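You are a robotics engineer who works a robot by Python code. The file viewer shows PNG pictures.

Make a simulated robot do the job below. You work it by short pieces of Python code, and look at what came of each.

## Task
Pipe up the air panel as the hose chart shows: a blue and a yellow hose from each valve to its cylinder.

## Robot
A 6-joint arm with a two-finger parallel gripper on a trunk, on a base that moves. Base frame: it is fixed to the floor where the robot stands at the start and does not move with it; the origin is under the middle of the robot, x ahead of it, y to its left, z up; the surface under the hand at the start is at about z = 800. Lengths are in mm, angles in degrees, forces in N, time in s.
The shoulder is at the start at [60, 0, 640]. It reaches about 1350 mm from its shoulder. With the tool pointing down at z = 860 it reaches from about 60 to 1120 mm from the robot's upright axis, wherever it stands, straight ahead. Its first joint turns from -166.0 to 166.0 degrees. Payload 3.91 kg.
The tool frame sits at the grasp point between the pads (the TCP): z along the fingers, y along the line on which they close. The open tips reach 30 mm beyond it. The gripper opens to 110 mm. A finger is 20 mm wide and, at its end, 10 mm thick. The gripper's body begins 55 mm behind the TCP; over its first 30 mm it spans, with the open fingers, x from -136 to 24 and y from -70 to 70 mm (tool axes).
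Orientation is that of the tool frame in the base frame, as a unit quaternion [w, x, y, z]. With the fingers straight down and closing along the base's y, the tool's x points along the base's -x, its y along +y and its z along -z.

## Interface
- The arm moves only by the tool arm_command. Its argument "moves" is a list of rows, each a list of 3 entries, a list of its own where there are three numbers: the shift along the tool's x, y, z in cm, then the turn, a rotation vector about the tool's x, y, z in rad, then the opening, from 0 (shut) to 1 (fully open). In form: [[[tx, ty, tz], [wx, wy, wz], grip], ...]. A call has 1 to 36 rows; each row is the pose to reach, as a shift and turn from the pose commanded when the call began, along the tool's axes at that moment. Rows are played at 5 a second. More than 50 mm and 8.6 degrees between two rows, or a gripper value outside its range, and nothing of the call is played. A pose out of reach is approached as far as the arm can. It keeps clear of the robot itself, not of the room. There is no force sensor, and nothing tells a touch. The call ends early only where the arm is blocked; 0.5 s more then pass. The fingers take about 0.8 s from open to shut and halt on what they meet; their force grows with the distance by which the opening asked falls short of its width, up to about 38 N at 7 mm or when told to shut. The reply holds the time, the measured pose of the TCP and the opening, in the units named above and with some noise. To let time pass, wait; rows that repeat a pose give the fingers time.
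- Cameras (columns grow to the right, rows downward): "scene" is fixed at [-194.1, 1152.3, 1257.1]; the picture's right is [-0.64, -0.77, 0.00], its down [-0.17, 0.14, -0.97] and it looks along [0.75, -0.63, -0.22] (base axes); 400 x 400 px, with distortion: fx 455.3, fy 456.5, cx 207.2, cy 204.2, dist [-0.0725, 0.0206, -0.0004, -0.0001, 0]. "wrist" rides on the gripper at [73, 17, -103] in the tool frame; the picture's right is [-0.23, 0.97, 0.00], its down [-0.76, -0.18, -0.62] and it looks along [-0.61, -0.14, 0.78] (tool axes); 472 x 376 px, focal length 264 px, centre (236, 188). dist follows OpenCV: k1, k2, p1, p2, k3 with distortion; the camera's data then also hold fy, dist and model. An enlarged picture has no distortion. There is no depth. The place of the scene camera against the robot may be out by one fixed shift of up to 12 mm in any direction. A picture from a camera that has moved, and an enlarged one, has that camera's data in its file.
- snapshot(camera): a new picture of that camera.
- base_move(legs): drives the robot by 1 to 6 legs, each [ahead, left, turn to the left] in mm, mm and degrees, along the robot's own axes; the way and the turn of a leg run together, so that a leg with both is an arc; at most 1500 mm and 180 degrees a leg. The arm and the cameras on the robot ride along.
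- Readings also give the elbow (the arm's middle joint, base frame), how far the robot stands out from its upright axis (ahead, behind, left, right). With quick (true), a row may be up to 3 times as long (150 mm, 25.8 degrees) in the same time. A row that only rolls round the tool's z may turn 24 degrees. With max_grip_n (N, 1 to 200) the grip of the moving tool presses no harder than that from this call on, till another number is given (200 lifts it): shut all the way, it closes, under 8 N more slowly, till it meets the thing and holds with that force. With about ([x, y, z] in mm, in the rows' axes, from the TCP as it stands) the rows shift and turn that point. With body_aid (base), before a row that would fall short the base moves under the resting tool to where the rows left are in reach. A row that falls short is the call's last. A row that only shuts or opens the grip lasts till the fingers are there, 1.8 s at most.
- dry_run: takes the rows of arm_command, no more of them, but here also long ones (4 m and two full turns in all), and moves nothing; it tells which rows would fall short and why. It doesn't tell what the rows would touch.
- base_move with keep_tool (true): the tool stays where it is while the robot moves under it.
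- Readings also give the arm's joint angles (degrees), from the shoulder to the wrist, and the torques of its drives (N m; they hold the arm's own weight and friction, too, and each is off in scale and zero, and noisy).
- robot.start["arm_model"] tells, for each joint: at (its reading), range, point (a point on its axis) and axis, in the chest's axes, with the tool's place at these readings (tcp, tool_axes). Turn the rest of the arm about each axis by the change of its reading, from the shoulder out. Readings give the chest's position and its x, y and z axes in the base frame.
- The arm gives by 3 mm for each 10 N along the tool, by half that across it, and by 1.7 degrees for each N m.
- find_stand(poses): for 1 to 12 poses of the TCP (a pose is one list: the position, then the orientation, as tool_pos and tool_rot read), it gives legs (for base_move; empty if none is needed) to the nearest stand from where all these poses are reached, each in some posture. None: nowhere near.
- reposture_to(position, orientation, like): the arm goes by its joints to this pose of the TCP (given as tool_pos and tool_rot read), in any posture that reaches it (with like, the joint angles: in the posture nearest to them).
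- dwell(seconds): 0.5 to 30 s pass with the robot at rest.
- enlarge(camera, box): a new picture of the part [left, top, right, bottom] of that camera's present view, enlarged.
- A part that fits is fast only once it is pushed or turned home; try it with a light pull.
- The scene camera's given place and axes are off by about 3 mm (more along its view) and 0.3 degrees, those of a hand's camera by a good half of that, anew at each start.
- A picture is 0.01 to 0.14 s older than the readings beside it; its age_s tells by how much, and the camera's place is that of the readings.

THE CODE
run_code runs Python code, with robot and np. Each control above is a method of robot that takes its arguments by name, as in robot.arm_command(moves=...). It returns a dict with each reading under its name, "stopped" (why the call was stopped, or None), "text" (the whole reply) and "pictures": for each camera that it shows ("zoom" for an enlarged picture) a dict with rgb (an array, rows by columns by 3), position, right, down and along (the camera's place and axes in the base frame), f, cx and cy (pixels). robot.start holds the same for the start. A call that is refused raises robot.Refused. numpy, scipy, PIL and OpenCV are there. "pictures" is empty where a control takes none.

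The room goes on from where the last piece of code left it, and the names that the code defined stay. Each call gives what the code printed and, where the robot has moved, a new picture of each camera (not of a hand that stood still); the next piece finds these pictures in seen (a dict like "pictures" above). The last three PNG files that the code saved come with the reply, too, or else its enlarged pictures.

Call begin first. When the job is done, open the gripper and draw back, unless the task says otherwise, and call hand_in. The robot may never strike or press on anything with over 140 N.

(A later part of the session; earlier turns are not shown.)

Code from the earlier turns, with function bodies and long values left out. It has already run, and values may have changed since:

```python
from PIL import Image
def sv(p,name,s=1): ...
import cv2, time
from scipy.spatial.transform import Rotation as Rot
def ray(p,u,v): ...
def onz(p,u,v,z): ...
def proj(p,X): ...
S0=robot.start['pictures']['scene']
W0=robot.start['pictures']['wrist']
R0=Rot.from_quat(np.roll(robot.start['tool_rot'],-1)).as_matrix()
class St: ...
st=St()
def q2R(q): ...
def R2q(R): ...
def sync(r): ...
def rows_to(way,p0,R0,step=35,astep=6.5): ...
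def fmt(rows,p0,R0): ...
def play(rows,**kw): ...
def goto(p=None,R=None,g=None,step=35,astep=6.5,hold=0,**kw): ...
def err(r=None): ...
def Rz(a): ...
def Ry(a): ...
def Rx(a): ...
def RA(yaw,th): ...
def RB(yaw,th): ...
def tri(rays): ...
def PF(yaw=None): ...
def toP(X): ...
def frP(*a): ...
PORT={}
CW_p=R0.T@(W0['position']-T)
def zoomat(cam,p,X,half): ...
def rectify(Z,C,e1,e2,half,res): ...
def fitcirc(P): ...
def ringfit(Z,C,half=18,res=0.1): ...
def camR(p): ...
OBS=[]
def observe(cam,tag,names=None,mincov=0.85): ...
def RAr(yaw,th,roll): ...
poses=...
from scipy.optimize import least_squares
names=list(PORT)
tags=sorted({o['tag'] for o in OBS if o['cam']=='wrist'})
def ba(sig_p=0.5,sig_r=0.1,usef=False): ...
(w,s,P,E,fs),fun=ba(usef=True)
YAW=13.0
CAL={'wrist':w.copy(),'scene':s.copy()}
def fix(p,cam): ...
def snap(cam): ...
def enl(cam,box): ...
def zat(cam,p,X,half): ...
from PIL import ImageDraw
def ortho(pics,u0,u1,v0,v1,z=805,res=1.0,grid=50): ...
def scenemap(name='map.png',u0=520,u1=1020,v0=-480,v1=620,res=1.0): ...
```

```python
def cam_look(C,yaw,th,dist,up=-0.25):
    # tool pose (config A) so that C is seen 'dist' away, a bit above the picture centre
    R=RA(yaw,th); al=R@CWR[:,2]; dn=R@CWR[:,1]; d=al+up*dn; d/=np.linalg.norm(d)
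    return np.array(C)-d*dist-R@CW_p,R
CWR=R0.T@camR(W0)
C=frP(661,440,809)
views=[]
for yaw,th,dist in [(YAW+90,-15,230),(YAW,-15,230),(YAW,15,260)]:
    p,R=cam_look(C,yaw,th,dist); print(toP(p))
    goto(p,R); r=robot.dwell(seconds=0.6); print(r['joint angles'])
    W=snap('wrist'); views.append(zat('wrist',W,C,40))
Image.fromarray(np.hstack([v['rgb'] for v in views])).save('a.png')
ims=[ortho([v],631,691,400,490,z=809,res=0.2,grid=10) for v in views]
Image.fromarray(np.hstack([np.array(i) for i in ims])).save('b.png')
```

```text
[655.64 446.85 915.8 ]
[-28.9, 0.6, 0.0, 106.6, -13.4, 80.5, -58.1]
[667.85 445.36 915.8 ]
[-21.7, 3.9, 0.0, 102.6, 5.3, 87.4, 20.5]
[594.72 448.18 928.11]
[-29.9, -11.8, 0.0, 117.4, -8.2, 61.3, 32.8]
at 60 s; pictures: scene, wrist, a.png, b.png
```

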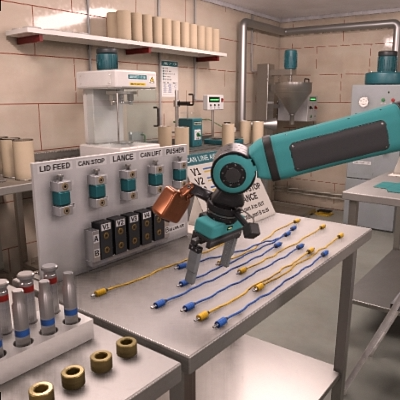

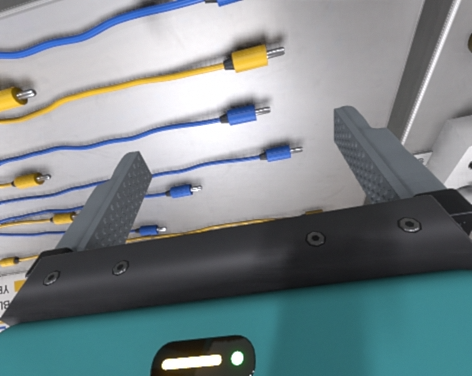

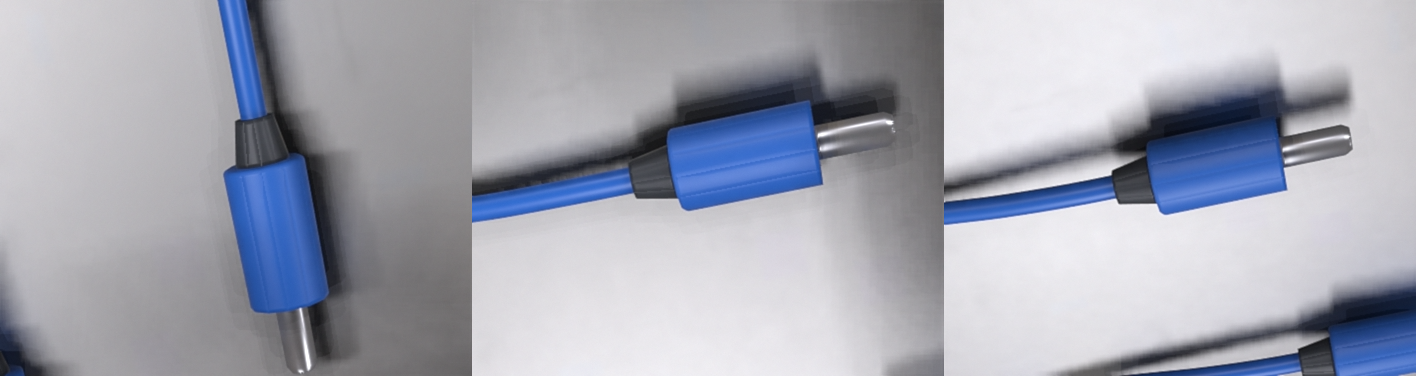

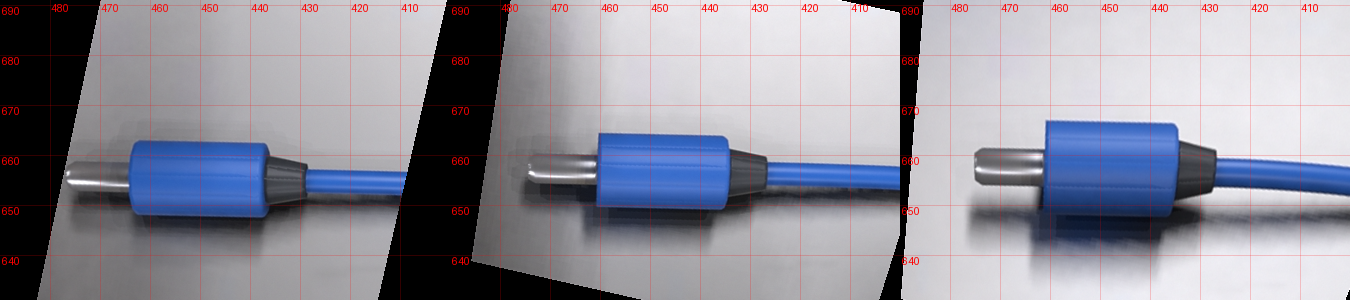

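```python
from scipy.spatial import ConvexHull
from scipy.ndimage import map_coordinates
def colmap(rgb,col):
    f=cv2.GaussianBlur(rgb.astype(np.float32),(0,0),0.8); s=f.sum(2)+25
    if col=='b': return (f[...,2]-f[...,0])/s
    return ((f[...,0]+f[...,1])/2-f[...,2])/s
THR={'b':0.17,'y':0.17}
def basis(a):
    e1=np.cross([0,0,1.],a);e1/=np.linalg.norm(e1);return e1,np.cross(a,e1)
def adir(yaw,pit): 
    y,p=np.radians([yaw,pit]);return np.array([np.cos(y)*np.cos(p),np.sin(y)*np.cos(p),np.sin(p)])
PR,PL=7.5,26.0
def hull(p,F,a,prof,n=48):
    e1,e2=basis(a);t=np.linspace(0,2*np.pi,n,endpoint=False);c=np.outer(np.cos(t),e1)+np.outer(np.sin(t),e2)
    uv=proj(p,np.vstack([F+a*x+r*c for x,r in prof]));return uv[ConvexHull(uv).vertices]
def bodyprof(r=None,L=None):
    r=r or PR;L=L or PL;return [(0,r),(-L+0.8,r),(-L,r-0.8)]
PIN=[(0,3.),(12.8,3.),(14,2.)];BOOT=[(-26,4.7),(-34,3.2)]
def sdist(H,Q):
    E=np.roll(H,-1,0)-H;N=np.c_[E[:,1],-E[:,0]];N/=np.linalg.norm(N,axis=1)[:,None]
    return ((Q[:,None]-H[None])*N[None]).sum(2).max(1)
def contour_pts(p,col,thr=None):
    cm=colmap(p['rgb'],col);m=(cm>(thr or THR[col])).astype(np.uint8)
    cs,_=cv2.findContours(cv2.resize(cm,None,fx=2,fy=2,interpolation=cv2.INTER_LINEAR).__gt__(thr or THR[col]).astype(np.uint8),cv2.RETR_LIST,cv2.CHAIN_APPROX_NONE)
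    return m,[(c[:,0]+0.5)/2 for c in cs if len(c)>40]
def draw(p,F,a,s=1):
    im=cv2.resize(p['rgb'],None,fx=s,fy=s,interpolation=cv2.INTER_CUBIC)
    for prof,c in((bodyprof(),(255,0,0)),(PIN,(0,255,0)),(BOOT,(255,0,255))):
        cv2.polylines(im,[np.round((hull(p,F,a,prof)*s-0.5)*16).astype(np.int32)],True,c,1,cv2.LINE_AA,4)
    return im
def edgepts(p,col,F,a,rng_mm,n=120):
    # colour edges near the model's outline
    H=hull(p,F,a,bodyprof());pm=p['f']/((F-p['position'])@p['along'])
    cm=p.setdefault('cm'+col,colmap(p['rgb'],col))
    Hc=np.vstack([H,H[:1]]);L=np.r_[0,np.cumsum(np.linalg.norm(np.diff(Hc,axis=0),axis=1))]
    t=(np.arange(n)+.5)/n*L[-1];i=np.searchsorted(L,t)-1
    Q=np.c_[np.interp(t,L,Hc[:,0]),np.interp(t,L,Hc[:,1])];E=(Hc[i+1]-Hc[i]);N=np.c_[E[:,1],-E[:,0]];N/=np.linalg.norm(N,axis=1)[:,None]
    ok=sdist(hull(p,F,a,BOOT),Q)>0.8*pm
    s=np.arange(-rng_mm*pm-3,rng_mm*pm+3,0.5);out=[]
    for q,nn in zip(Q[ok],N[ok]):
        pts=q+s[:,None]*nn-0.5
        if pts.min()<0 or pts[:,0].max()>cm.shape[1]-1 or pts[:,1].max()>cm.shape[0]-1: continue
        v=map_coordinates(cm,[pts[:,1],pts[:,0]],order=1);g=-(v[4:]-v[:-4]);j=np.argmax(g)
        if g[j]>0.04 and v[max(0,j-4)]>0.12: out.append(q+s[j+2]*nn)
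    return np.array(out).reshape(-1,2),pm
def fitplug(pics,col,F,yaw,pit=0,prior=None,rngs=(5,3,1.5,0.8),dims=False):
    x=np.r_[F,yaw,pit,PR,PL].astype(float)
    for rg in rngs:
        D=[edgepts(p,col,x[:3],adir(x[3],x[4]),rg) for p in pics]
        def res(y):
            o=[sdist(hull(p,y[:3],adir(y[3],y[4]),bodyprof(y[5],y[6])),Q)/pm/0.15 for p,(Q,pm) in zip(pics,D) if len(Q)]
            return np.concatenate(o+[(y[5:]-[PR,PL])*(0.1 if dims else 1000)])
        def res2(y):
            r=res(y);r=np.sign(r)*np.sqrt(2*np.log1p(r**2/2)) if rg<2 else np.sign(r)*np.sqrt(2*(np.sqrt(1+r**2)-1))
            r[-2:]=(y[5:]-[PR,PL])*(0.1 if dims else 1000)
            return np.r_[r,prior(y)] if prior else r
        sol=least_squares(res2,x,diff_step=None,x_scale=[1,1,1,2,2,1,1],max_nfev=25);x=sol.x
    r=res(x)[:-2]*0.15
    return x,dict(n=len(r),inl=float(np.mean(np.abs(r)<0.3)),med=float(np.median(np.abs(r))))
Sv=zat('scene',snap('scene'),C,33)
x,q=fitplug(views,'b',frP(657,461,809),YAW+90,dims=True);print(toP(x[:3]),x[3:],q)
Image.fromarray(np.hstack([draw(v,x[:3],adir(x[3],x[4])) for v in views]+[draw(Sv,x[:3],adir(x[3],x[4]))[:376]])).save('a.png')
```

```text
[655.68 461.23 811.48] [101.45  -0.26   7.02  25.56] {'n': 304, 'inl': 0.46710526315789475, 'med': 0.3997789448198371}
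at 60 s; pictures: a.png
```

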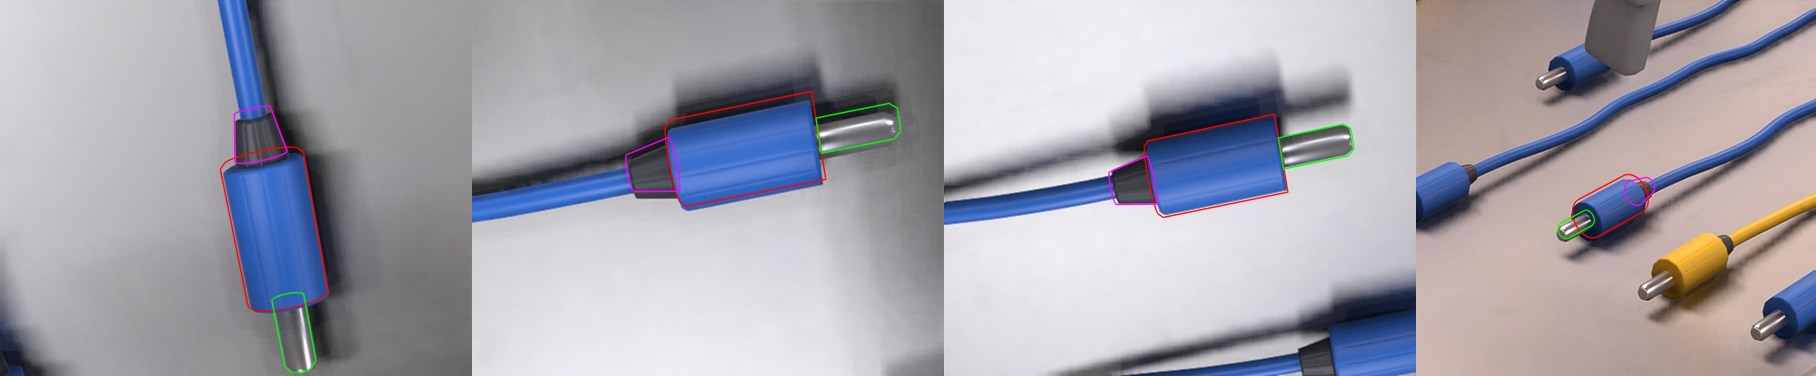

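```python
def toolpose(p):
    o,R=p['raw'];Rt=R@CWR.T;return o-Rt@CW_p,Rt
def intool(p):
    t,Rt=toolpose(p);q=dict(p);q['position']=Rt.T@(p['position']-t)
    for k in('right','down','along'): q[k]=Rt.T@p[k]
    return q
goto(frP(640,520,960),RA(YAW,-10))
FP=[];tiles=[]
for g in (1.0,0.25):
    r=goto(g=g,hold=3);r=robot.dwell(seconds=0.5);gap=r['finger_gap'];W=snap('wrist');t,Rt=toolpose(W);row=[]
    for sgn in(-1,1):
        Zz=intool(zat('wrist',W,t+Rt@np.array([0,sgn*(gap/2+3),22]),40));FP.append((Zz,sgn,gap))
        im=Zz['rgb'].copy()
        for pts in([(10,0,0),(10,0,30),(-10,0,30),(-10,0,0)],[(10,0,30),(10,10,30),(10,10,0)]):
            X=np.array([(x,sgn*(gap/2+y),z) for x,y,z in pts])
            cv2.polylines(im,[np.round((proj(Zz,X)-.5)*16).astype(np.int32)],False,(255,0,0),1,cv2.LINE_AA,4)
        row.append(im)
    tiles.append(np.hstack(row));print(gap)
Image.fromarray(np.vstack(tiles)).save('a.png')
```

```text
109.9
26.9
at 65 s; pictures: scene, wrist, a.png
```

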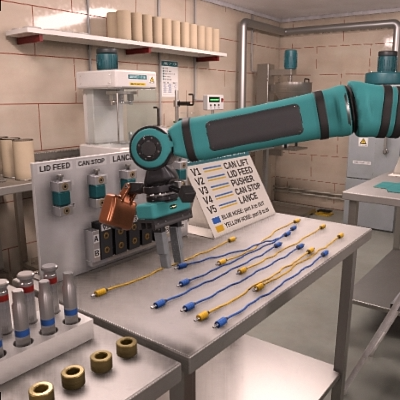

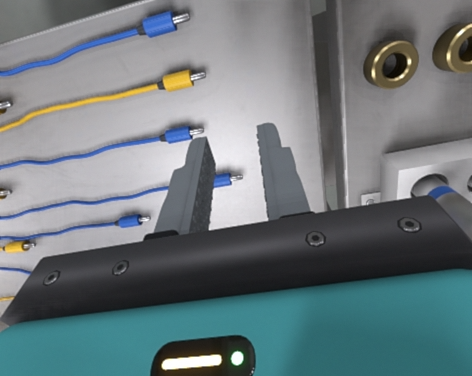

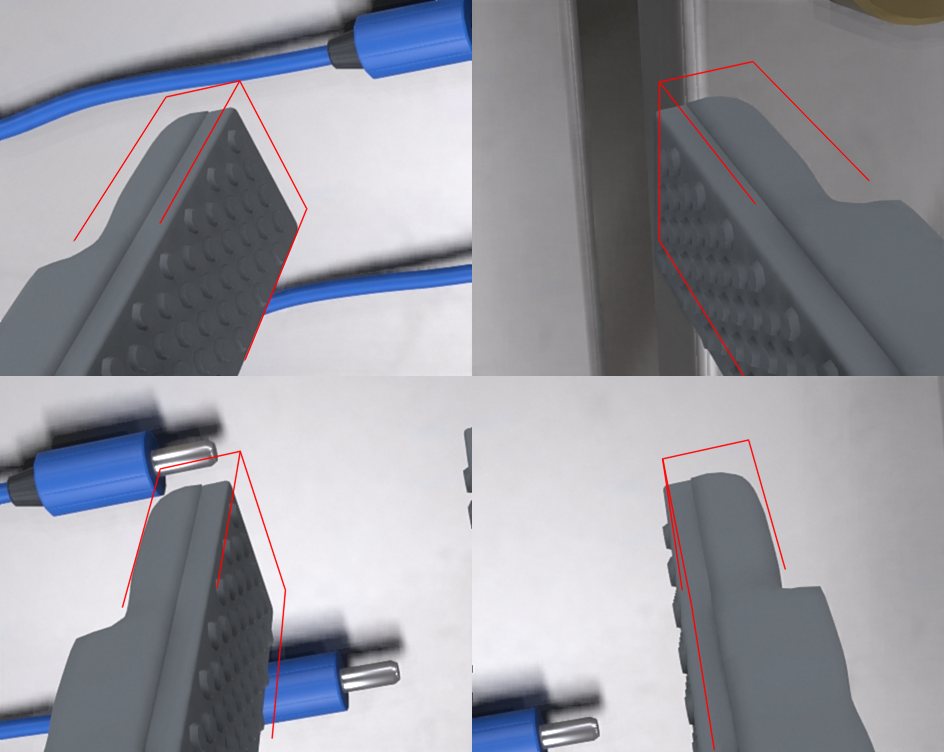

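```python
near=[(234,108),(185,113),(229,105),(192,110)];far=[(298,228),(187,245),(273,236),None]
for nm,pts in(('near',near),('far',far)):
    rays=[]
    for (Zz,sgn,gap),uv in zip(FP,pts):
        if uv is None: continue
        o,d=ray(Zz,uv[0]+.5,uv[1]+.5);rays.append((o-np.array([0,sgn*gap/2,0]),d))
    print(nm,tri(rays))
print(FP[0][0]['position'])
# side view of the fingers from the scene camera
S=snap('scene');t,Rt=toolpose(snap('wrist'));Zz=zat('scene',S,t+Rt@np.array([0,0,10]),33)
im=cv2.resize(Zz['rgb'],None,fx=2,fy=2,interpolation=cv2.INTER_CUBIC)
for y in(23.5,13.5,-13.5,-23.5):
    X=np.array([t+Rt@np.array(q) for q in[(10,y,0),(10,y,30),(-10,y,30),(-10,y,0)]])
    cv2.polylines(im,[np.round((proj(Zz,X)*2-.5)*16).astype(np.int32)],False,(255,0,0),1,cv2.LINE_AA,4)
Image.fromarray(im).save('a.png')
```

```text
near (array([ 7.98, -0.97, 26.88]), [np.float64(0.2201297934206304), np.float64(0.18363945440330226), np.float64(0.6952278086492146), np.float64(0.6283998258464435)])
far (array([-10.09,  -0.97,  26.7 ]), [np.float64(0.6747689552363166), np.float64(1.2109219956694146), np.float64(0.8940616011401697)])
[  72.01   16.18 -105.21]
at 65 s; pictures: a.png
```

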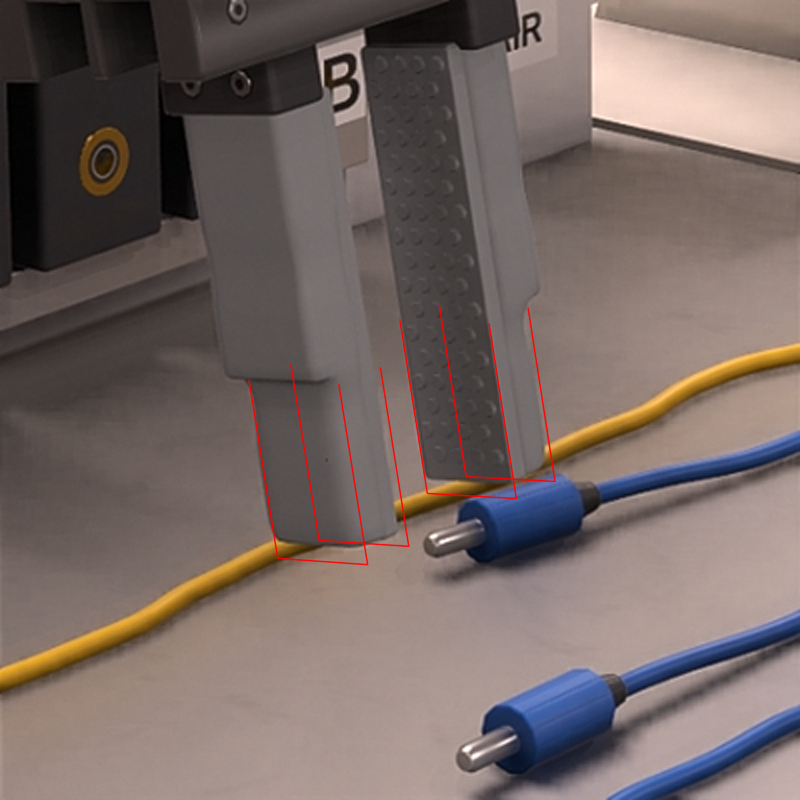

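```python
PR=7.4
TH=50.
CORNER=np.array([8.5,-0.8,27.5])
def fwd_t(th): return np.array([-np.cos(np.radians(th)),0,np.sin(np.radians(th))])
def up_t(th): return np.array([-np.sin(np.radians(th)),0,-np.cos(np.radians(th))])
FT=CORNER+15.5*fwd_t(TH)+6*up_t(TH);print(FT)
goto(frP(640,450,1050),RA(YAW,20))
Ftar=np.array([640,560,1100.]);d=Ftar-S0['position'];yw=np.degrees(np.arctan2(d[1],d[0]))+90
R=RA(yw,TH);r=goto(Ftar-R@FT,R,g=0.14);robot.dwell(seconds=0.6)
t,Rt=toolpose(snap('wrist'));F=t+Rt@FT;S=snap('scene');a=Rt@fwd_t(TH);up=Rt@up_t(TH)
Zz=zat('scene',S,F-100*a+100*up,75)
im,s=rectify(Zz,F-100*a+100*up,-a,-up,150,0.35)
im=Image.fromarray(im);d=ImageDraw.Draw(im,'RGBA')
for k in range(-40,260,20):
    x=(k-100+150)/0.35;d.line([(x,0),(x,im.height)],fill=(255,0,0,200 if k==0 else 50));d.text((x+1,2),str(k),fill=(255,0,0,255))
    y=(100-k+150)/0.35;d.line([(0,y),(im.width,y)],fill=(255,0,0,200 if k==0 else 50));d.text((2,y),str(k),fill=(255,0,0,255))
im.save('a.png')
o,dd=ray(S,243,147);print([ (v,toP(o+dd*(v-toP(o)[1])/toP(dd)[1])) for v in(-400,-420)])
```

```text
[-6.06 -0.8  35.52]
[(-400, array([1061.29, -400.  , 1065.94])), (-420, array([1073.99, -420.  , 1063.49]))]
at 69 s; pictures: scene, wrist, a.png
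```

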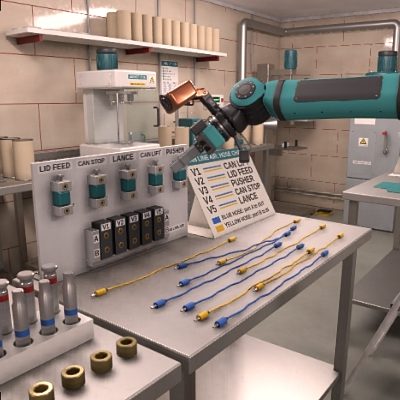

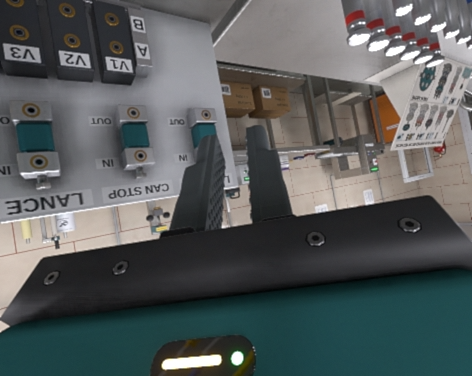

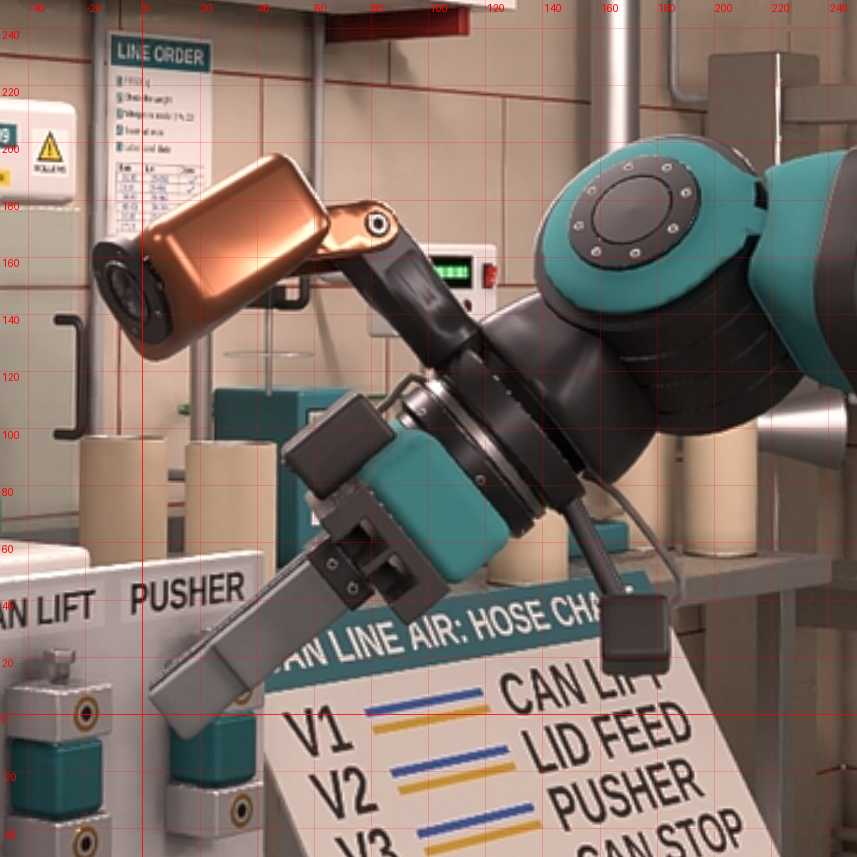

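```python
Ftar=frP(600,350,1110.);d=Ftar-S0['position'];yw=np.degrees(np.arctan2(-d[1],-d[0]));print(yw)
outs=[]
for dy in(-45,-10):
    R=RA(yw+dy,TH)
    rows=rows_to([(Ftar-R@FT,R,0.14)],st.p,st.R,400,60)
    print(robot.dry_run(moves=fmt(rows,st.p,st.R))['text'])
    r=goto(Ftar-R@FT,R);r=robot.dwell(seconds=0.6);print(r['joint angles'])
    t,Rt=toolpose(snap('wrist'));F=t+Rt@FT;S=snap('scene');a=Rt@fwd_t(TH);up=Rt@up_t(TH);lf=Rt[:,1]
    Zz=zat('scene',S,F+120*up,50)
    im,s=rectify(Zz,F+8*a+120*up,lf,-up,100,0.35)
    im=Image.fromarray(im);d=ImageDraw.Draw(im,'RGBA')
    for k in range(-100,260,20):
        x=(k+100)/0.35;d.line([(x,0),(x,im.height)],fill=(255,0,0,200 if k==0 else 50));d.text((x+1,2),str(k),fill=(255,0,0,255))
        y=(120-k+100)/0.35;d.line([(0,y),(im.width,y)],fill=(255,0,0,200 if k==0 else 50));d.text((2,y),str(k),fill=(255,0,0,255))
    outs.append(np.array(im))
Image.fromarray(np.hstack(outs)).save('a.png')
```

```text
135.98610416653602
every row is in reach
[6.7, -16.4, 0.0, 106.8, 49.9, 86.0, -87.1]
every row is in reach
[4.2, -5.9, 0.0, 97.8, 46.2, 109.1, -110.0]
at 74 s; pictures: scene, wrist, a.png
```

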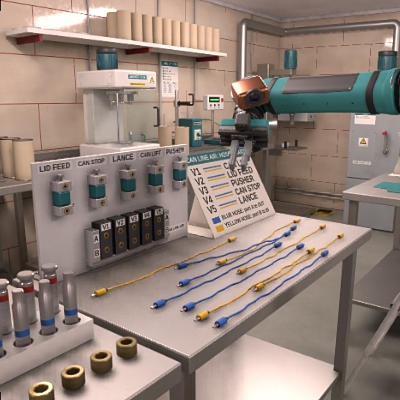

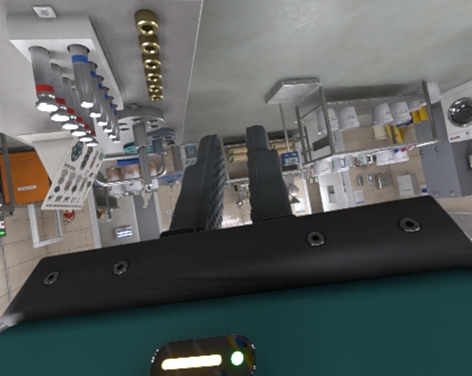

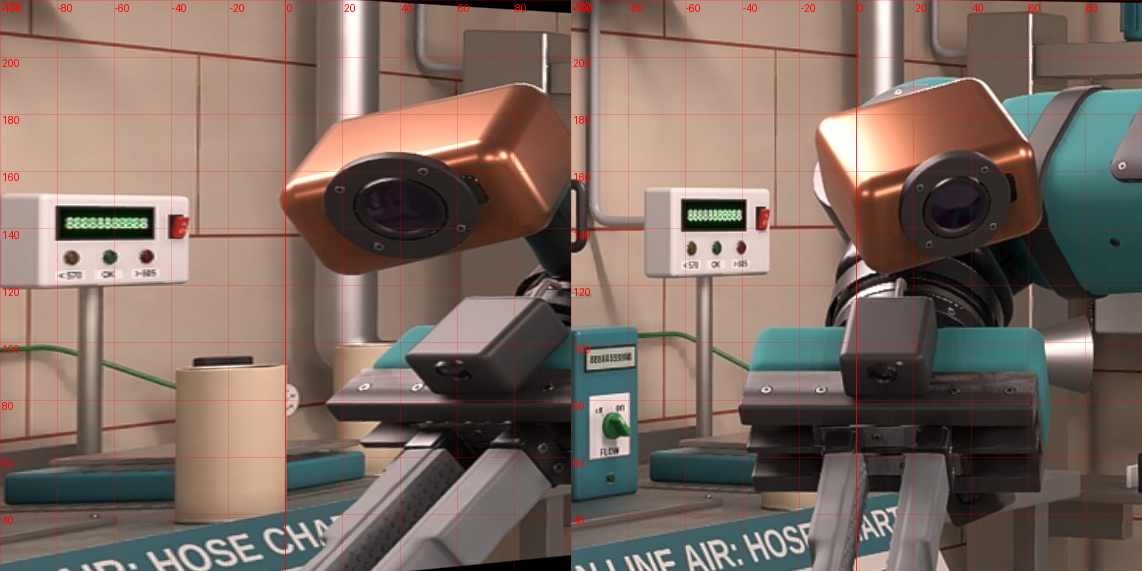

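```python
TH=51.
FT=CORNER+17*fwd_t(TH)+6.3*up_t(TH)
ZAX=807.5
def wrap(a): return (a+180)%360-180
def coarse(p,col,C,z=ZAX,half=40,res=0.25):
    e1=frP(0,-1,0);e2=frP(-1,0,0);C=np.r_[C[:2],z]
    im,s=rectify(p,C,e1,e2,half,res)
    m=(colmap(im,col)>0.17).astype(np.uint8)
    k=int(10/res)|1
    m=cv2.morphologyEx(m,cv2.MORPH_OPEN,cv2.getStructuringElement(cv2.MORPH_ELLIPSE,(k,k)))
    n,lab,stt,cen=cv2.connectedComponentsWithStats(m)
    if n<2: return None
    i=1+np.argmin(np.linalg.norm(cen[1:]-(len(s)-1)/2,axis=1))
    yy,xx=np.nonzero(lab==i);Q=np.c_[s[xx],s[yy]];c=Q.mean(0);w_,V=np.linalg.eigh(np.cov(Q.T));d=V[0,1]*e1+V[1,1]*e2
    return C+c[0]*e1+c[1]*e2,np.degrees(np.arctan2(d[1],d[0])),len(xx)*res*res
def safe_goto(p,R,g=None,zmin=1000,**kw):
    # up, over, down
    p=np.array(p,float);g=st.g if g is None else g;way=[]
    zt=max(zmin,st.p[2],p[2])
    if np.linalg.norm((p-st.p)[:2])>60 or Rot.from_matrix(st.R.T@R).magnitude()>0.5:
        way=[(np.r_[st.p[:2],max(zmin,st.p[2])],st.R,g),(np.r_[p[:2],max(zmin,p[2])],R,g)]
    way.append((p,R,g))
    return play(rows_to(way,st.p,st.R,kw.get('step',40),kw.get('astep',7.5)))
def look(col,uv,ayaw,tyaw=None,th=0,dist=215,show='a.png',zmin=1000):
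    # uv: centre of the plug body (panel axes); ayaw: pin direction (deg, panel axes: 0 = to the panel, 90 = left)
    C=frP(uv[0],uv[1],ZAX);tyaw=ayaw if tyaw is None else tyaw
    p,R=cam_look(C,YAW+tyaw,th,dist,up=-0.42)
    safe_goto(p,R,g=max(st.g,0.3),zmin=zmin);robot.dwell(seconds=0.5)
    W=snap('wrist');Zz=zat('wrist',W,C,55);c,yw,area=coarse(Zz,col,C)
    if abs(wrap(yw-YAW-ayaw))>90: yw+=180
    Zz=zat('wrist',W,c,40)
    x,q=fitplug([Zz],col,c+13*adir(yw,0),yw,prior=lambda y:np.array([(y[2]-13*np.sin(np.radians(y[4]))-ZAX)/0.3,y[4]/1.0]))
    print('look',toP(x[:3]),'yaw',round(wrap(x[3]-YAW),1),'pit',round(x[4],1),q,'area',round(area))
    Zs=zat('scene',snap('scene'),c,33)
    st.lookim=np.hstack([draw(Zz,x[:3],adir(x[3],x[4])),draw(Zs,x[:3],adir(x[3],x[4]))[12:388]])
    if show: Image.fromarray(st.lookim).save(show)
    st.Z=Zz;st.Zs=Zs
    return x[:3],x[3],x[4]
goto(frP(650,200,1100),RA(YAW,10),g=0.3)
F,yw,pit=look('y',(862,-38),-90,tyaw=-90,th=0);print(st.last['joint angles'],toP(st.p))
```

```text
look [853.82 -35.93 807.8 ] yaw -91.5 pit 0.1 {'n': 105, 'inl': 0.9809523809523809, 'med': 0.07728277305922025} area 380
[20.2, 17.6, 0.0, 84.6, 0.0, 77.6, 69.4] [858.95 -53.02 910.15]
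at 84 s; pictures: scene, wrist, a.png
```

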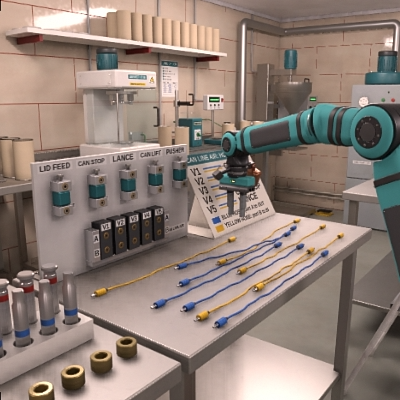

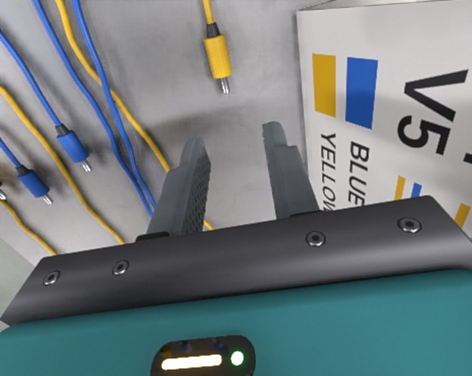

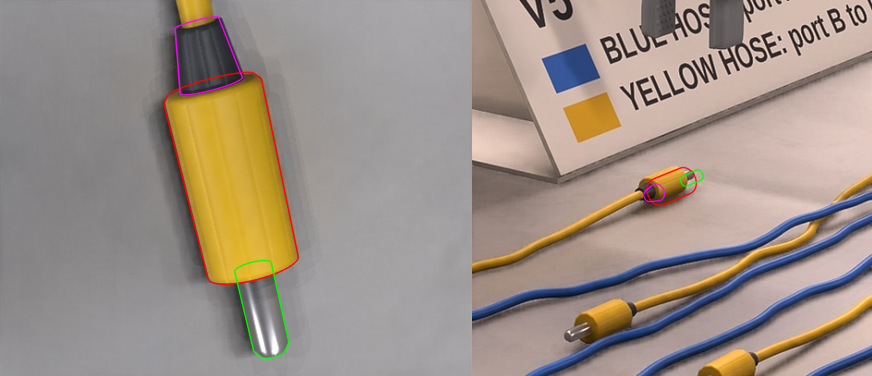

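```python
def settle(n=2,tol=0.15):
    # make my record of the commanded pose match what is measured, then go to the wanted pose
    p,R=st.p.copy(),st.R.copy()
    for i in range(n):
        robot.dwell(seconds=0.5);t,Rt=toolpose(snap('wrist'))
        e=t-p;er=np.degrees(Rot.from_matrix(Rt@R.T).magnitude())
        if np.linalg.norm(e)<tol and er<0.06: break
        st.p,st.R=t,Rt;goto(p,R)
    return e,er
a=adir(yw,0);R=RA(yw,0);Cb=F-13*a
pg=np.r_[Cb[:2],0]-R@np.array([-1,-0.8,0])
goto(np.r_[pg[:2],850],R,g=0.27);print(settle())
for z in [836,834,833,832,831,830,829.3,828.6]:
    goto(np.r_[pg[:2],z]);r=robot.dwell(seconds=0.5);print(z,err(r)[0],r['joint torques'])
    if err(r)[0][2]>0.5: break
```

```text
(array([-0.64,  0.17,  1.28]), np.float64(0.33397084578180386))
836 [ 1.1  -1.43 -0.6 ] [0.36, -56.23, -0.2, -19.1, -0.13, -0.13, 0.17]
834 [ 1.7   1.07 -0.9 ] [-0.13, -57.08, 0.54, -19.15, -0.05, -0.13, 0.1]
833 [ 0.3  -0.83 -0.2 ] [0.46, -55.98, 0.07, -19.18, -0.02, -0.04, 0.1]
832 [-0.7  -2.13 -0.8 ] [0.17, -56.55, -0.09, -19.39, -0.07, -0.11, 0.13]
831 [-1.   -1.53 -0.6 ] [-0.17, -56.21, -0.06, -18.57, -0.17, -0.16, 0.19]
830 [-0.4  -1.03  0.3 ] [0.26, -56.33, -0.32, -18.74, -0.17, -0.27, 0.21]
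829.3 [-0.3  -1.03  0.8 ] [0.28, -53.51, -0.1, -19.0, -0.06, -0.16, 0.11]
at 94 s; pictures: scene, wrist
```

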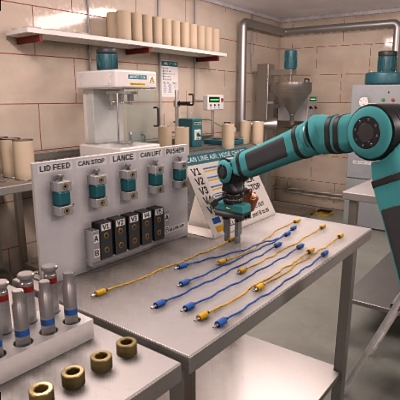

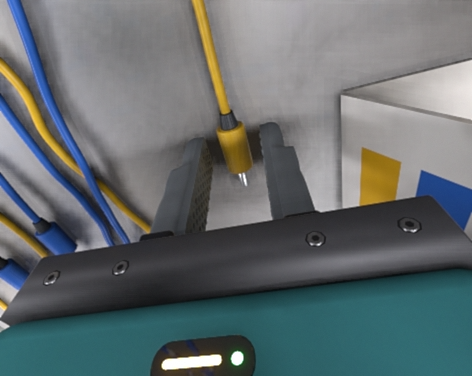

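```python
goto(np.r_[pg[:2],836])
for i in range(5):
    r=robot.dwell(seconds=0.5);print('dwell',r['t'],*err(r),r['joint angles'])
for i in range(5):
    r=goto();print('same',r['t'],*err(r),r['joint angles'])
for i in range(6):
    r=goto(st.p+[0,0,0.3]);print('up.3',r['t'],*err(r),r['joint angles'],r['chest position'])
    r=robot.dwell(seconds=0.5);print('   ',r['t'],*err(r))
```

```text
dwell 95.4 [-0.2  -0.93  0.4 ] [-0.23 -0.11 -0.1 ] [18.1, 17.5, 0.0, 92.8, -0.2, 69.3, 73.3]
dwell 95.9 [-0.2  -1.03  0.4 ] [-0.23 -0.11 -0.1 ] [18.1, 17.5, 0.0, 92.8, -0.2, 69.3, 73.3]
dwell 96.4 [-0.2  -1.03  0.4 ] [-0.23 -0.11 -0.1 ] [18.1, 17.5, 0.0, 92.8, -0.2, 69.3, 73.3]
dwell 96.9 [-0.2  -1.03  0.4 ] [-0.23 -0.11 -0.1 ] [18.1, 17.5, 0.0, 92.8, -0.2, 69.3, 73.3]
dwell 97.4 [-0.2  -1.03  0.4 ] [-0.23 -0.11 -0.1 ] [18.1, 17.5, 0.0, 92.8, -0.2, 69.3, 73.3]
same 97.7 [-0.2  -1.03  0.4 ] [-0.23 -0.11 -0.1 ] [18.1, 17.5, 0.0, 92.8, -0.2, 69.3, 73.3]
same 98.0 [-0.2  -1.03  0.4 ] [-0.23 -0.11 -0.1 ] [18.1, 17.5, 0.0, 92.8, -0.2, 69.3, 73.3]
same 98.3 [-0.2  -1.03  0.4 ] [-0.23 -0.11 -0.1 ] [18.1, 17.5, 0.0, 92.8, -0.2, 69.3, 73.3]
same 98.6 [-0.2  -1.03  0.4 ] [-0.23 -0.11 -0.1 ] [18.1, 17.5, 0.0, 92.8, -0.2, 69.3, 73.3]
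same 98.9 [-0.2  -1.03  0.4 ] [-0.23 -0.11 -0.1 ] [18.1, 17.5, 0.0, 92.8, -0.2, 69.3, 73.3]
up.3 99.2 [-0.2  -0.93  0.1 ] [-0.23 -0.11 -0.1 ] [18.1, 17.5, 0.0, 92.8, -0.2, 69.3, 73.3] [86.9, 243.4, 639.0]
    99.7 [-0.2  -1.03  0.1 ] [-0.23 -0.11 -0.1 ]
up.3 100.3 [-0.5  -0.63  0.8 ] [-0.23 -0.11 -0.1 ] [18.1, 17.5, 0.0, 92.8, -0.2, 69.4, 73.2] [86.9, 243.4, 639.0]
    100.8 [-0.3  -0.63  0.3 ] [-0.23 -0.11 -0.1 ]
up.3 101.0 [-0.3  -0.63  0.  ] [-0.23 -0.11 -0.1 ] [18.1, 17.5, 0.0, 92.8, -0.2, 69.3, 73.2] [86.9, 243.4, 639.0]
    101.5 [-0.   -0.53  0.4 ] [-0.23 -0.11 -0.1 ]
up.3 101.9 [-0.   -0.53  0.2 ] [-0.23 -0.11 -0.1 ] [18.1, 17.5, 0.0, 92.7, -0.2, 69.4, 73.2] [86.9, 243.4, 639.0]
    102.4 [-0.2  -1.03  0.9 ] [-0.23 -0.11 -0.1 ]
up.3 102.7 [-0.2  -1.03  0.6 ] [-0.23 -0.11 -0.1 ] [18.1, 17.5, 0.0, 92.6, -0.2, 69.4, 73.2] [86.9, 243.4, 639.0]
    103.2 [-0.2  -1.03  0.6 ] [-0.23 -0.11 -0.1 ]
up.3 103.5 [-0.1  -1.03  0.4 ] [-0.23 -0.11 -0.1 ] [18.1, 17.5, 0.0, 92.6, -0.2, 69.5, 73.2] [86.9, 243.4, 639.0]
    104.0 [ 0.1  -1.03  0.8 ] [-0.23 -0.11 -0.1 ]
at 104 s; pictures: scene, wrist
```

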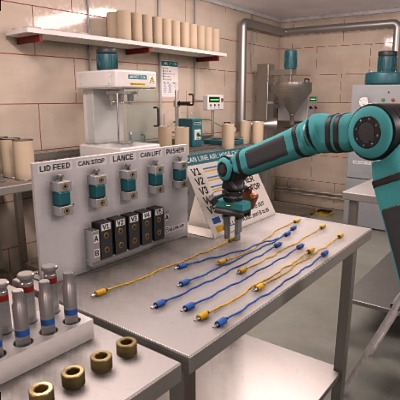

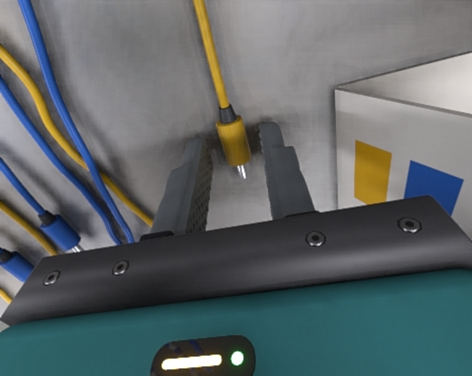

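```python
def cmdpose(p):
    # the same picture, but placed by the commanded pose instead of the reading
    q=intool(p);q['position']=st.p+st.R@q['position']
    for k in('right','down','along'): q[k]=st.R@q[k]
    return q
pr=lambda y:np.array([(y[2]-ZAX)/0.01,y[4]/0.01])
for i in range(9):
    r=goto(st.p+[0,0,2 if i<5 else -2]);r=robot.dwell(seconds=0.6)
    W=snap('wrist');Zz=zat('wrist',W,Cb,40)
    x1,q=fitplug([Zz],'y',F,yw,prior=pr,rngs=(3,1.5,.8));x2,q=fitplug([cmdpose(Zz)],'y',F,yw,prior=pr,rngs=(3,1.5,.8))
    print(round(st.p[2],1),'err',err(r)[0],'by reading',x1[:2],'by command',x2[:2],round(q['med'],2))
Image.new('RGB',(8,8)).save('a.png')
```

```text
839.8 err [ 0.3  -1.03  0.  ] by reading [840.94 157.92] by command [838.96 158.64] 0.15
841.8 err [ 1.3  -2.13 -0.1 ] by reading [840.35 159.13] by command [838.69 158.26] 0.12
843.8 err [ 0.4  -0.33 -0.2 ] by reading [839.62 157.36] by command [839.24 157.32] 0.12
845.8 err [-1.5  -1.23 -0.6 ] by reading [839.59 158.69] by command [839.35 158.16] 0.08
847.8 err [-0.1  -1.03 -0.1 ] by reading [840.58 156.93] by command [838.88 157.93] 0.08
845.8 err [ 0.3  -0.83 -0.9 ] by reading [839.89 158.51] by command [839.57 158.12] 0.1
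843.8 err [-0.9  -1.03  0.1 ] by reading [839.16 158.7 ] by command [839.34 158.4 ] 0.14
841.8 err [-0.5  -2.03  0.  ] by reading [841.01 156.8 ] by command [839.72 159.32] 0.17
839.8 err [ 0.6  -1.33 -0.1 ] by reading [839.51 158.24] by command [839.95 158.54] 0.15
at 115 s; pictures: scene, wrist, a.png
```

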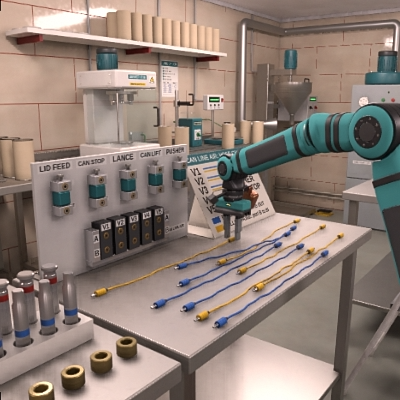

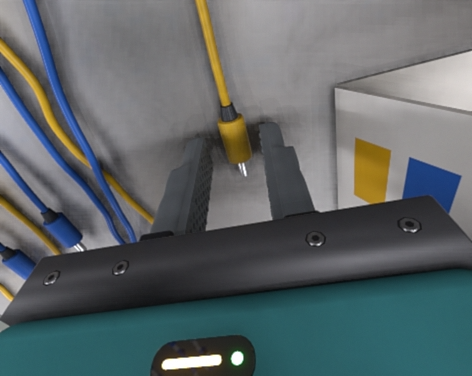

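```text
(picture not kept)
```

```python
st.track=True
_play=play
def play(rows,**kw):
    r=_play(rows,**kw)
    if st.track and r is not None:
        e,er=err(r)
        if np.linalg.norm(e)>8: print('large error',e,er)
        st.p=st.p+0.25*e; st.R=Rot.from_rotvec(np.radians(0.15*er)).as_matrix()@st.R
    return r
def grip(g,**kw):
    r=play([(st.p,st.R,g)],**kw); r=robot.dwell(seconds=0.6); st.last=r; return r['finger_gap']
goto(np.r_[pg[:2],832]);print('gap',grip(0))
goto(np.r_[pg[:2],850],step=15)
tgt=frP(848,-280,850)
goto(tgt,RA(YAW-90,0),step=20);print(st.last['finger_gap'])
goto(np.r_[tgt[:2],832.5],step=10);grip(0.25)
goto(np.r_[tgt[:2],950]);goto(frP(700,-250,1100))
pics=scenemap()
```

```text
gap 13.1
13.1
at 126 s; pictures: scene, wrist, map.png
```

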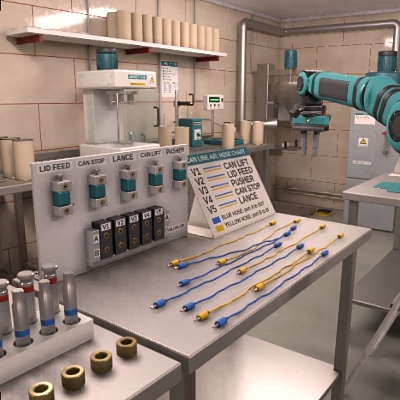

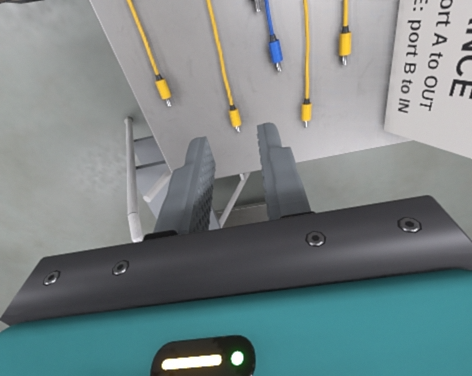

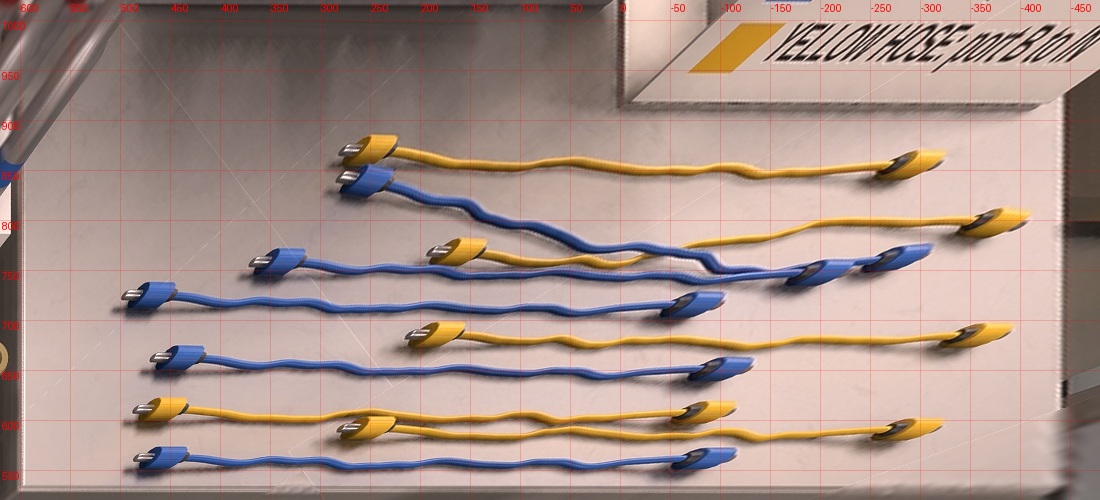

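```python
ZAX=808.3
def scenemap(name='map.png',u0=520,u1=1020,v0=-480,v1=620,res=1.1):
    pics=[snap('scene')]
    for x in (70,160,250):
        for y in (200,280): 
            if (x,y)!=(250,280): pics.append(enl('scene',[x,y,x+100,y+100]))
    im=ortho(pics,u0,u1,v0,v1,z=808.5,res=res);im.save(name);return pics
goto(frP(750,100,1050),RA(YAW,0))
F,yw,pit=look('y',(864,262),90)
def pregrasp(F,yw,col,h=22,g=0.2,th=None,show='b.png'):
    R=RA(yw,TH)
    goto(F+[0,0,110]-R@FT,R,g=g);goto(F+[0,0,h]-R@FT,R,step=25);robot.dwell(seconds=0.6)
    W=snap('wrist');Zz=cmdpose(zat('wrist',W,F-13*adir(yw,0),36));a=adir(yw,0)
    x,q=fitplug([Zz],col,F,yw,prior=lambda y:np.array([(y[:3]-F)@a/0.3,(y[3]-yw)/1.0,y[4]/1.0]))
    print('pre',toP(x[:3]),'d',Rz(yw).T@(x[:3]-F),round(x[3]-yw,1),round(x[4],1),q,st.last['joint angles'])
    st.preim=draw(Zz,x[:3],adir(x[3],x[4]))
    if show: Image.fromarray(st.preim).save(show)
    return x
x=pregrasp(F,yw,'y')
```

```text
look [860.02 274.07 808.68] yaw 88.5 pit 0.0 {'n': 104, 'inl': 0.9807692307692307, 'med': 0.10280558036628343} area 376
pre [862.31 274.99 809.73] d [ 0.98 -2.27  1.05] -0.3 -0.6 {'n': 109, 'inl': 1.0, 'med': 0.09173349339858095} [10.4, 17.1, 0.0, 100.5, 51.5, 79.4, -117.4]
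at 140 s; pictures: scene, wrist, a.png, b.png
```

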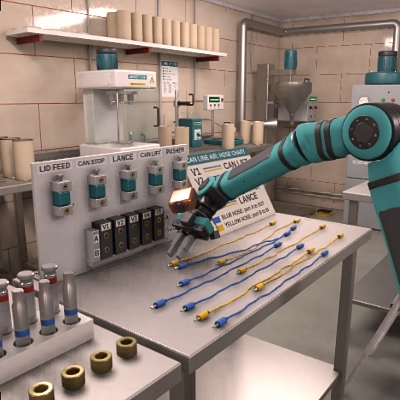

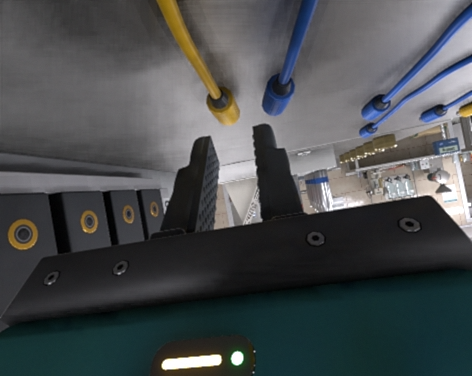

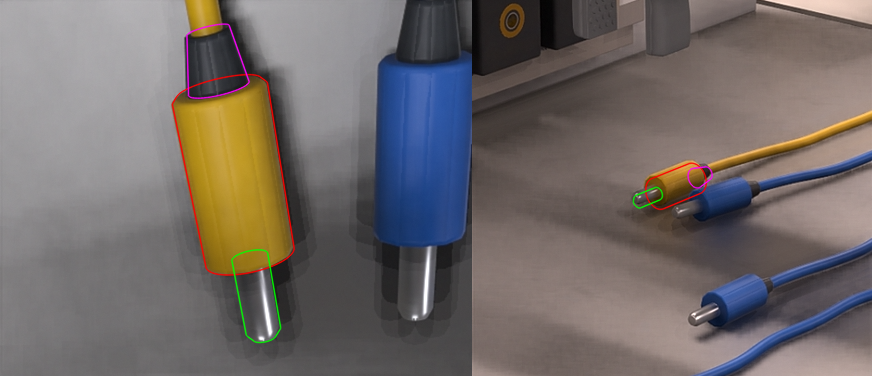

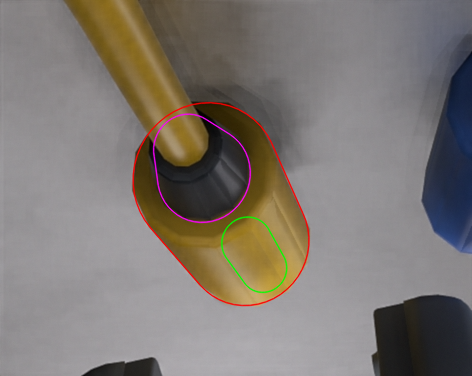

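```python
st.track=False
Fg=x[:3].copy();R=RA(x[3],TH)
goto(Fg+[0,0,20]-R@FT,R,g=0.19)
for h in [8,4,3,2,1,0]:
    goto(Fg+[0,0,h]-R@FT,R,step=8);r=robot.dwell(seconds=0.5);print(h,err(r)[0],r['joint torques'],r['finger_gap'])
def inhand(col,F0=None,show='b.png',yaw0=0,pit0=0):
    # plug pose in a frame tied to the tool: x along the nominal pin direction, z up, origin at the nominal face centre
    W=snap('wrist');t,Rt=toolpose(W);Zz=intool(zat('wrist',W,t+Rt@(FT-13*fwd_t(TH)),32))
    Zh=tohand(Zz)
    x,q=fitplug([Zh],col,np.zeros(3) if F0 is None else F0,yaw0,pit0,prior=lambda y:np.array([y[0]/1.0,y[3]/2.0,y[4]/3.0]))
    st.him=draw(Zh,x[:3],adir(x[3],x[4]));st.Zh=Zh
    if show: Image.fromarray(st.him).save(show)
    return x[:5],q
MH=np.stack([fwd_t(TH),[0,1,0],up_t(TH)],1)
def tohand(Zz):
    q=dict(Zz);q['position']=MH.T@(Zz['position']-FT)
    for k in('right','down','along'): q[k]=MH.T@Zz[k]
    return q
print(inhand('y'))
```

```text
8 [ 0.09  0.53 -0.54] [0.04, -55.48, -0.21, -17.93, 0.94, 0.29, 0.12] 21.4
4 [-0.01 -0.37 -0.64] [0.04, -54.6, 0.19, -18.1, 0.84, 0.35, 0.13] 21.4
3 [ 0.09 -1.87  0.66] [0.5, -54.54, 0.56, -17.74, 0.87, 0.32, 0.07] 21.4
2 [-1.01  0.13  0.16] [0.18, -54.96, 0.5, -18.16, 0.92, 0.33, 0.16] 21.4
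1 [-0.51 -0.67 -0.14] [-0.46, -54.98, 0.05, -17.96, 0.89, 0.37, 0.17] 21.4
0 [-0.31 -1.67  0.26] [0.17, -55.31, -0.08, -17.73, 0.89, 0.36, 0.25] 21.4
(array([ 4.04, -0.19, -0.34,  0.29,  0.57]), {'n': 90, 'inl': 0.9888888888888889, 'med': 0.060390754012889014})
at 149 s; pictures: scene, wrist, b.png
```

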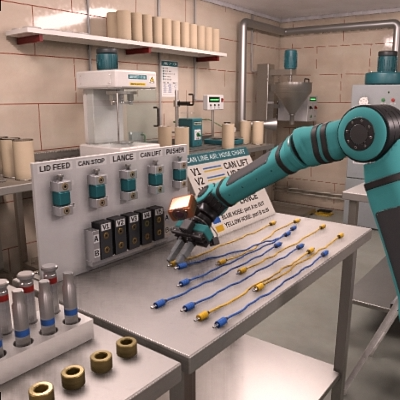

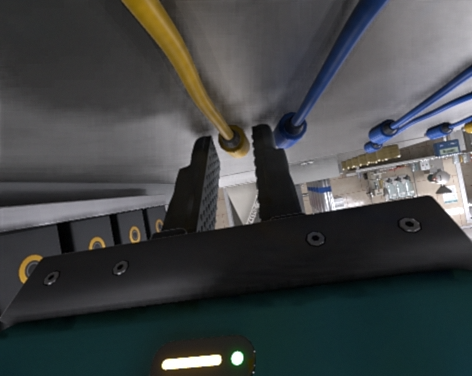

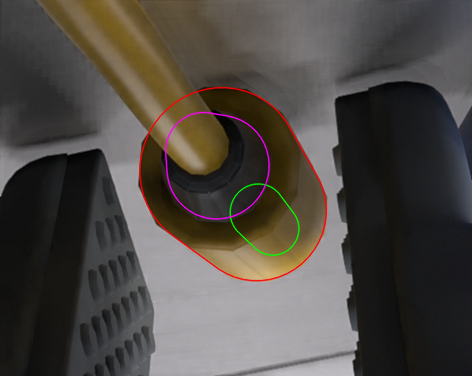

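```python
print('gap',grip(0));print(inhand('y',show=None));im1=st.him
goto(st.p+[0,0,60],step=15)
st.track=True
def Rins(roll): return Rz(YAW)@Rx(-roll)@RA(0,TH)   # roll>0 leans the top to the left
NIN=frP(1,0,0)
print(toP(Rins(12)@np.array([-1,0,0.])))
Ft=frP(880,200,890);R=Rins(12)
rows=rows_to([(Ft-R@FT,R,0)],st.p,st.R,20,5)
print(robot.dry_run(moves=fmt(rows,st.p,st.R))['text'])
r=play(rows);robot.dwell(seconds=1);print(r['joint angles'],r['finger_gap'])
xh,q=inhand('y',show=None);print(xh,q)
S=snap('scene');Fw=st.p+st.R@(FT+MH@xh[:3]);aw=st.R@MH@adir(xh[3],xh[4]);Zs=zat('scene',S,Fw,33)
Image.fromarray(np.hstack([im1,st.him])).save('a.png');Image.fromarray(draw(Zs,Fw,aw,2)).save('b.png')
```

```text
gap 13.1
(array([ 3.64, -1.01, -0.06,  0.16,  0.5 ]), {'n': 82, 'inl': 0.9390243902439024, 'med': 0.08249577059677374})
[0.63 0.16 0.76]
every row is in reach
[-1.7, -1.1, 0.0, 117.0, -34.5, 15.0, 24.6] 13.1
[ 1.84 -0.8   0.24  0.33  0.99] {'n': 85, 'inl': 0.8941176470588236, 'med': 0.06897289693858615}
at 157 s; pictures: scene, wrist, a.png, b.png
```

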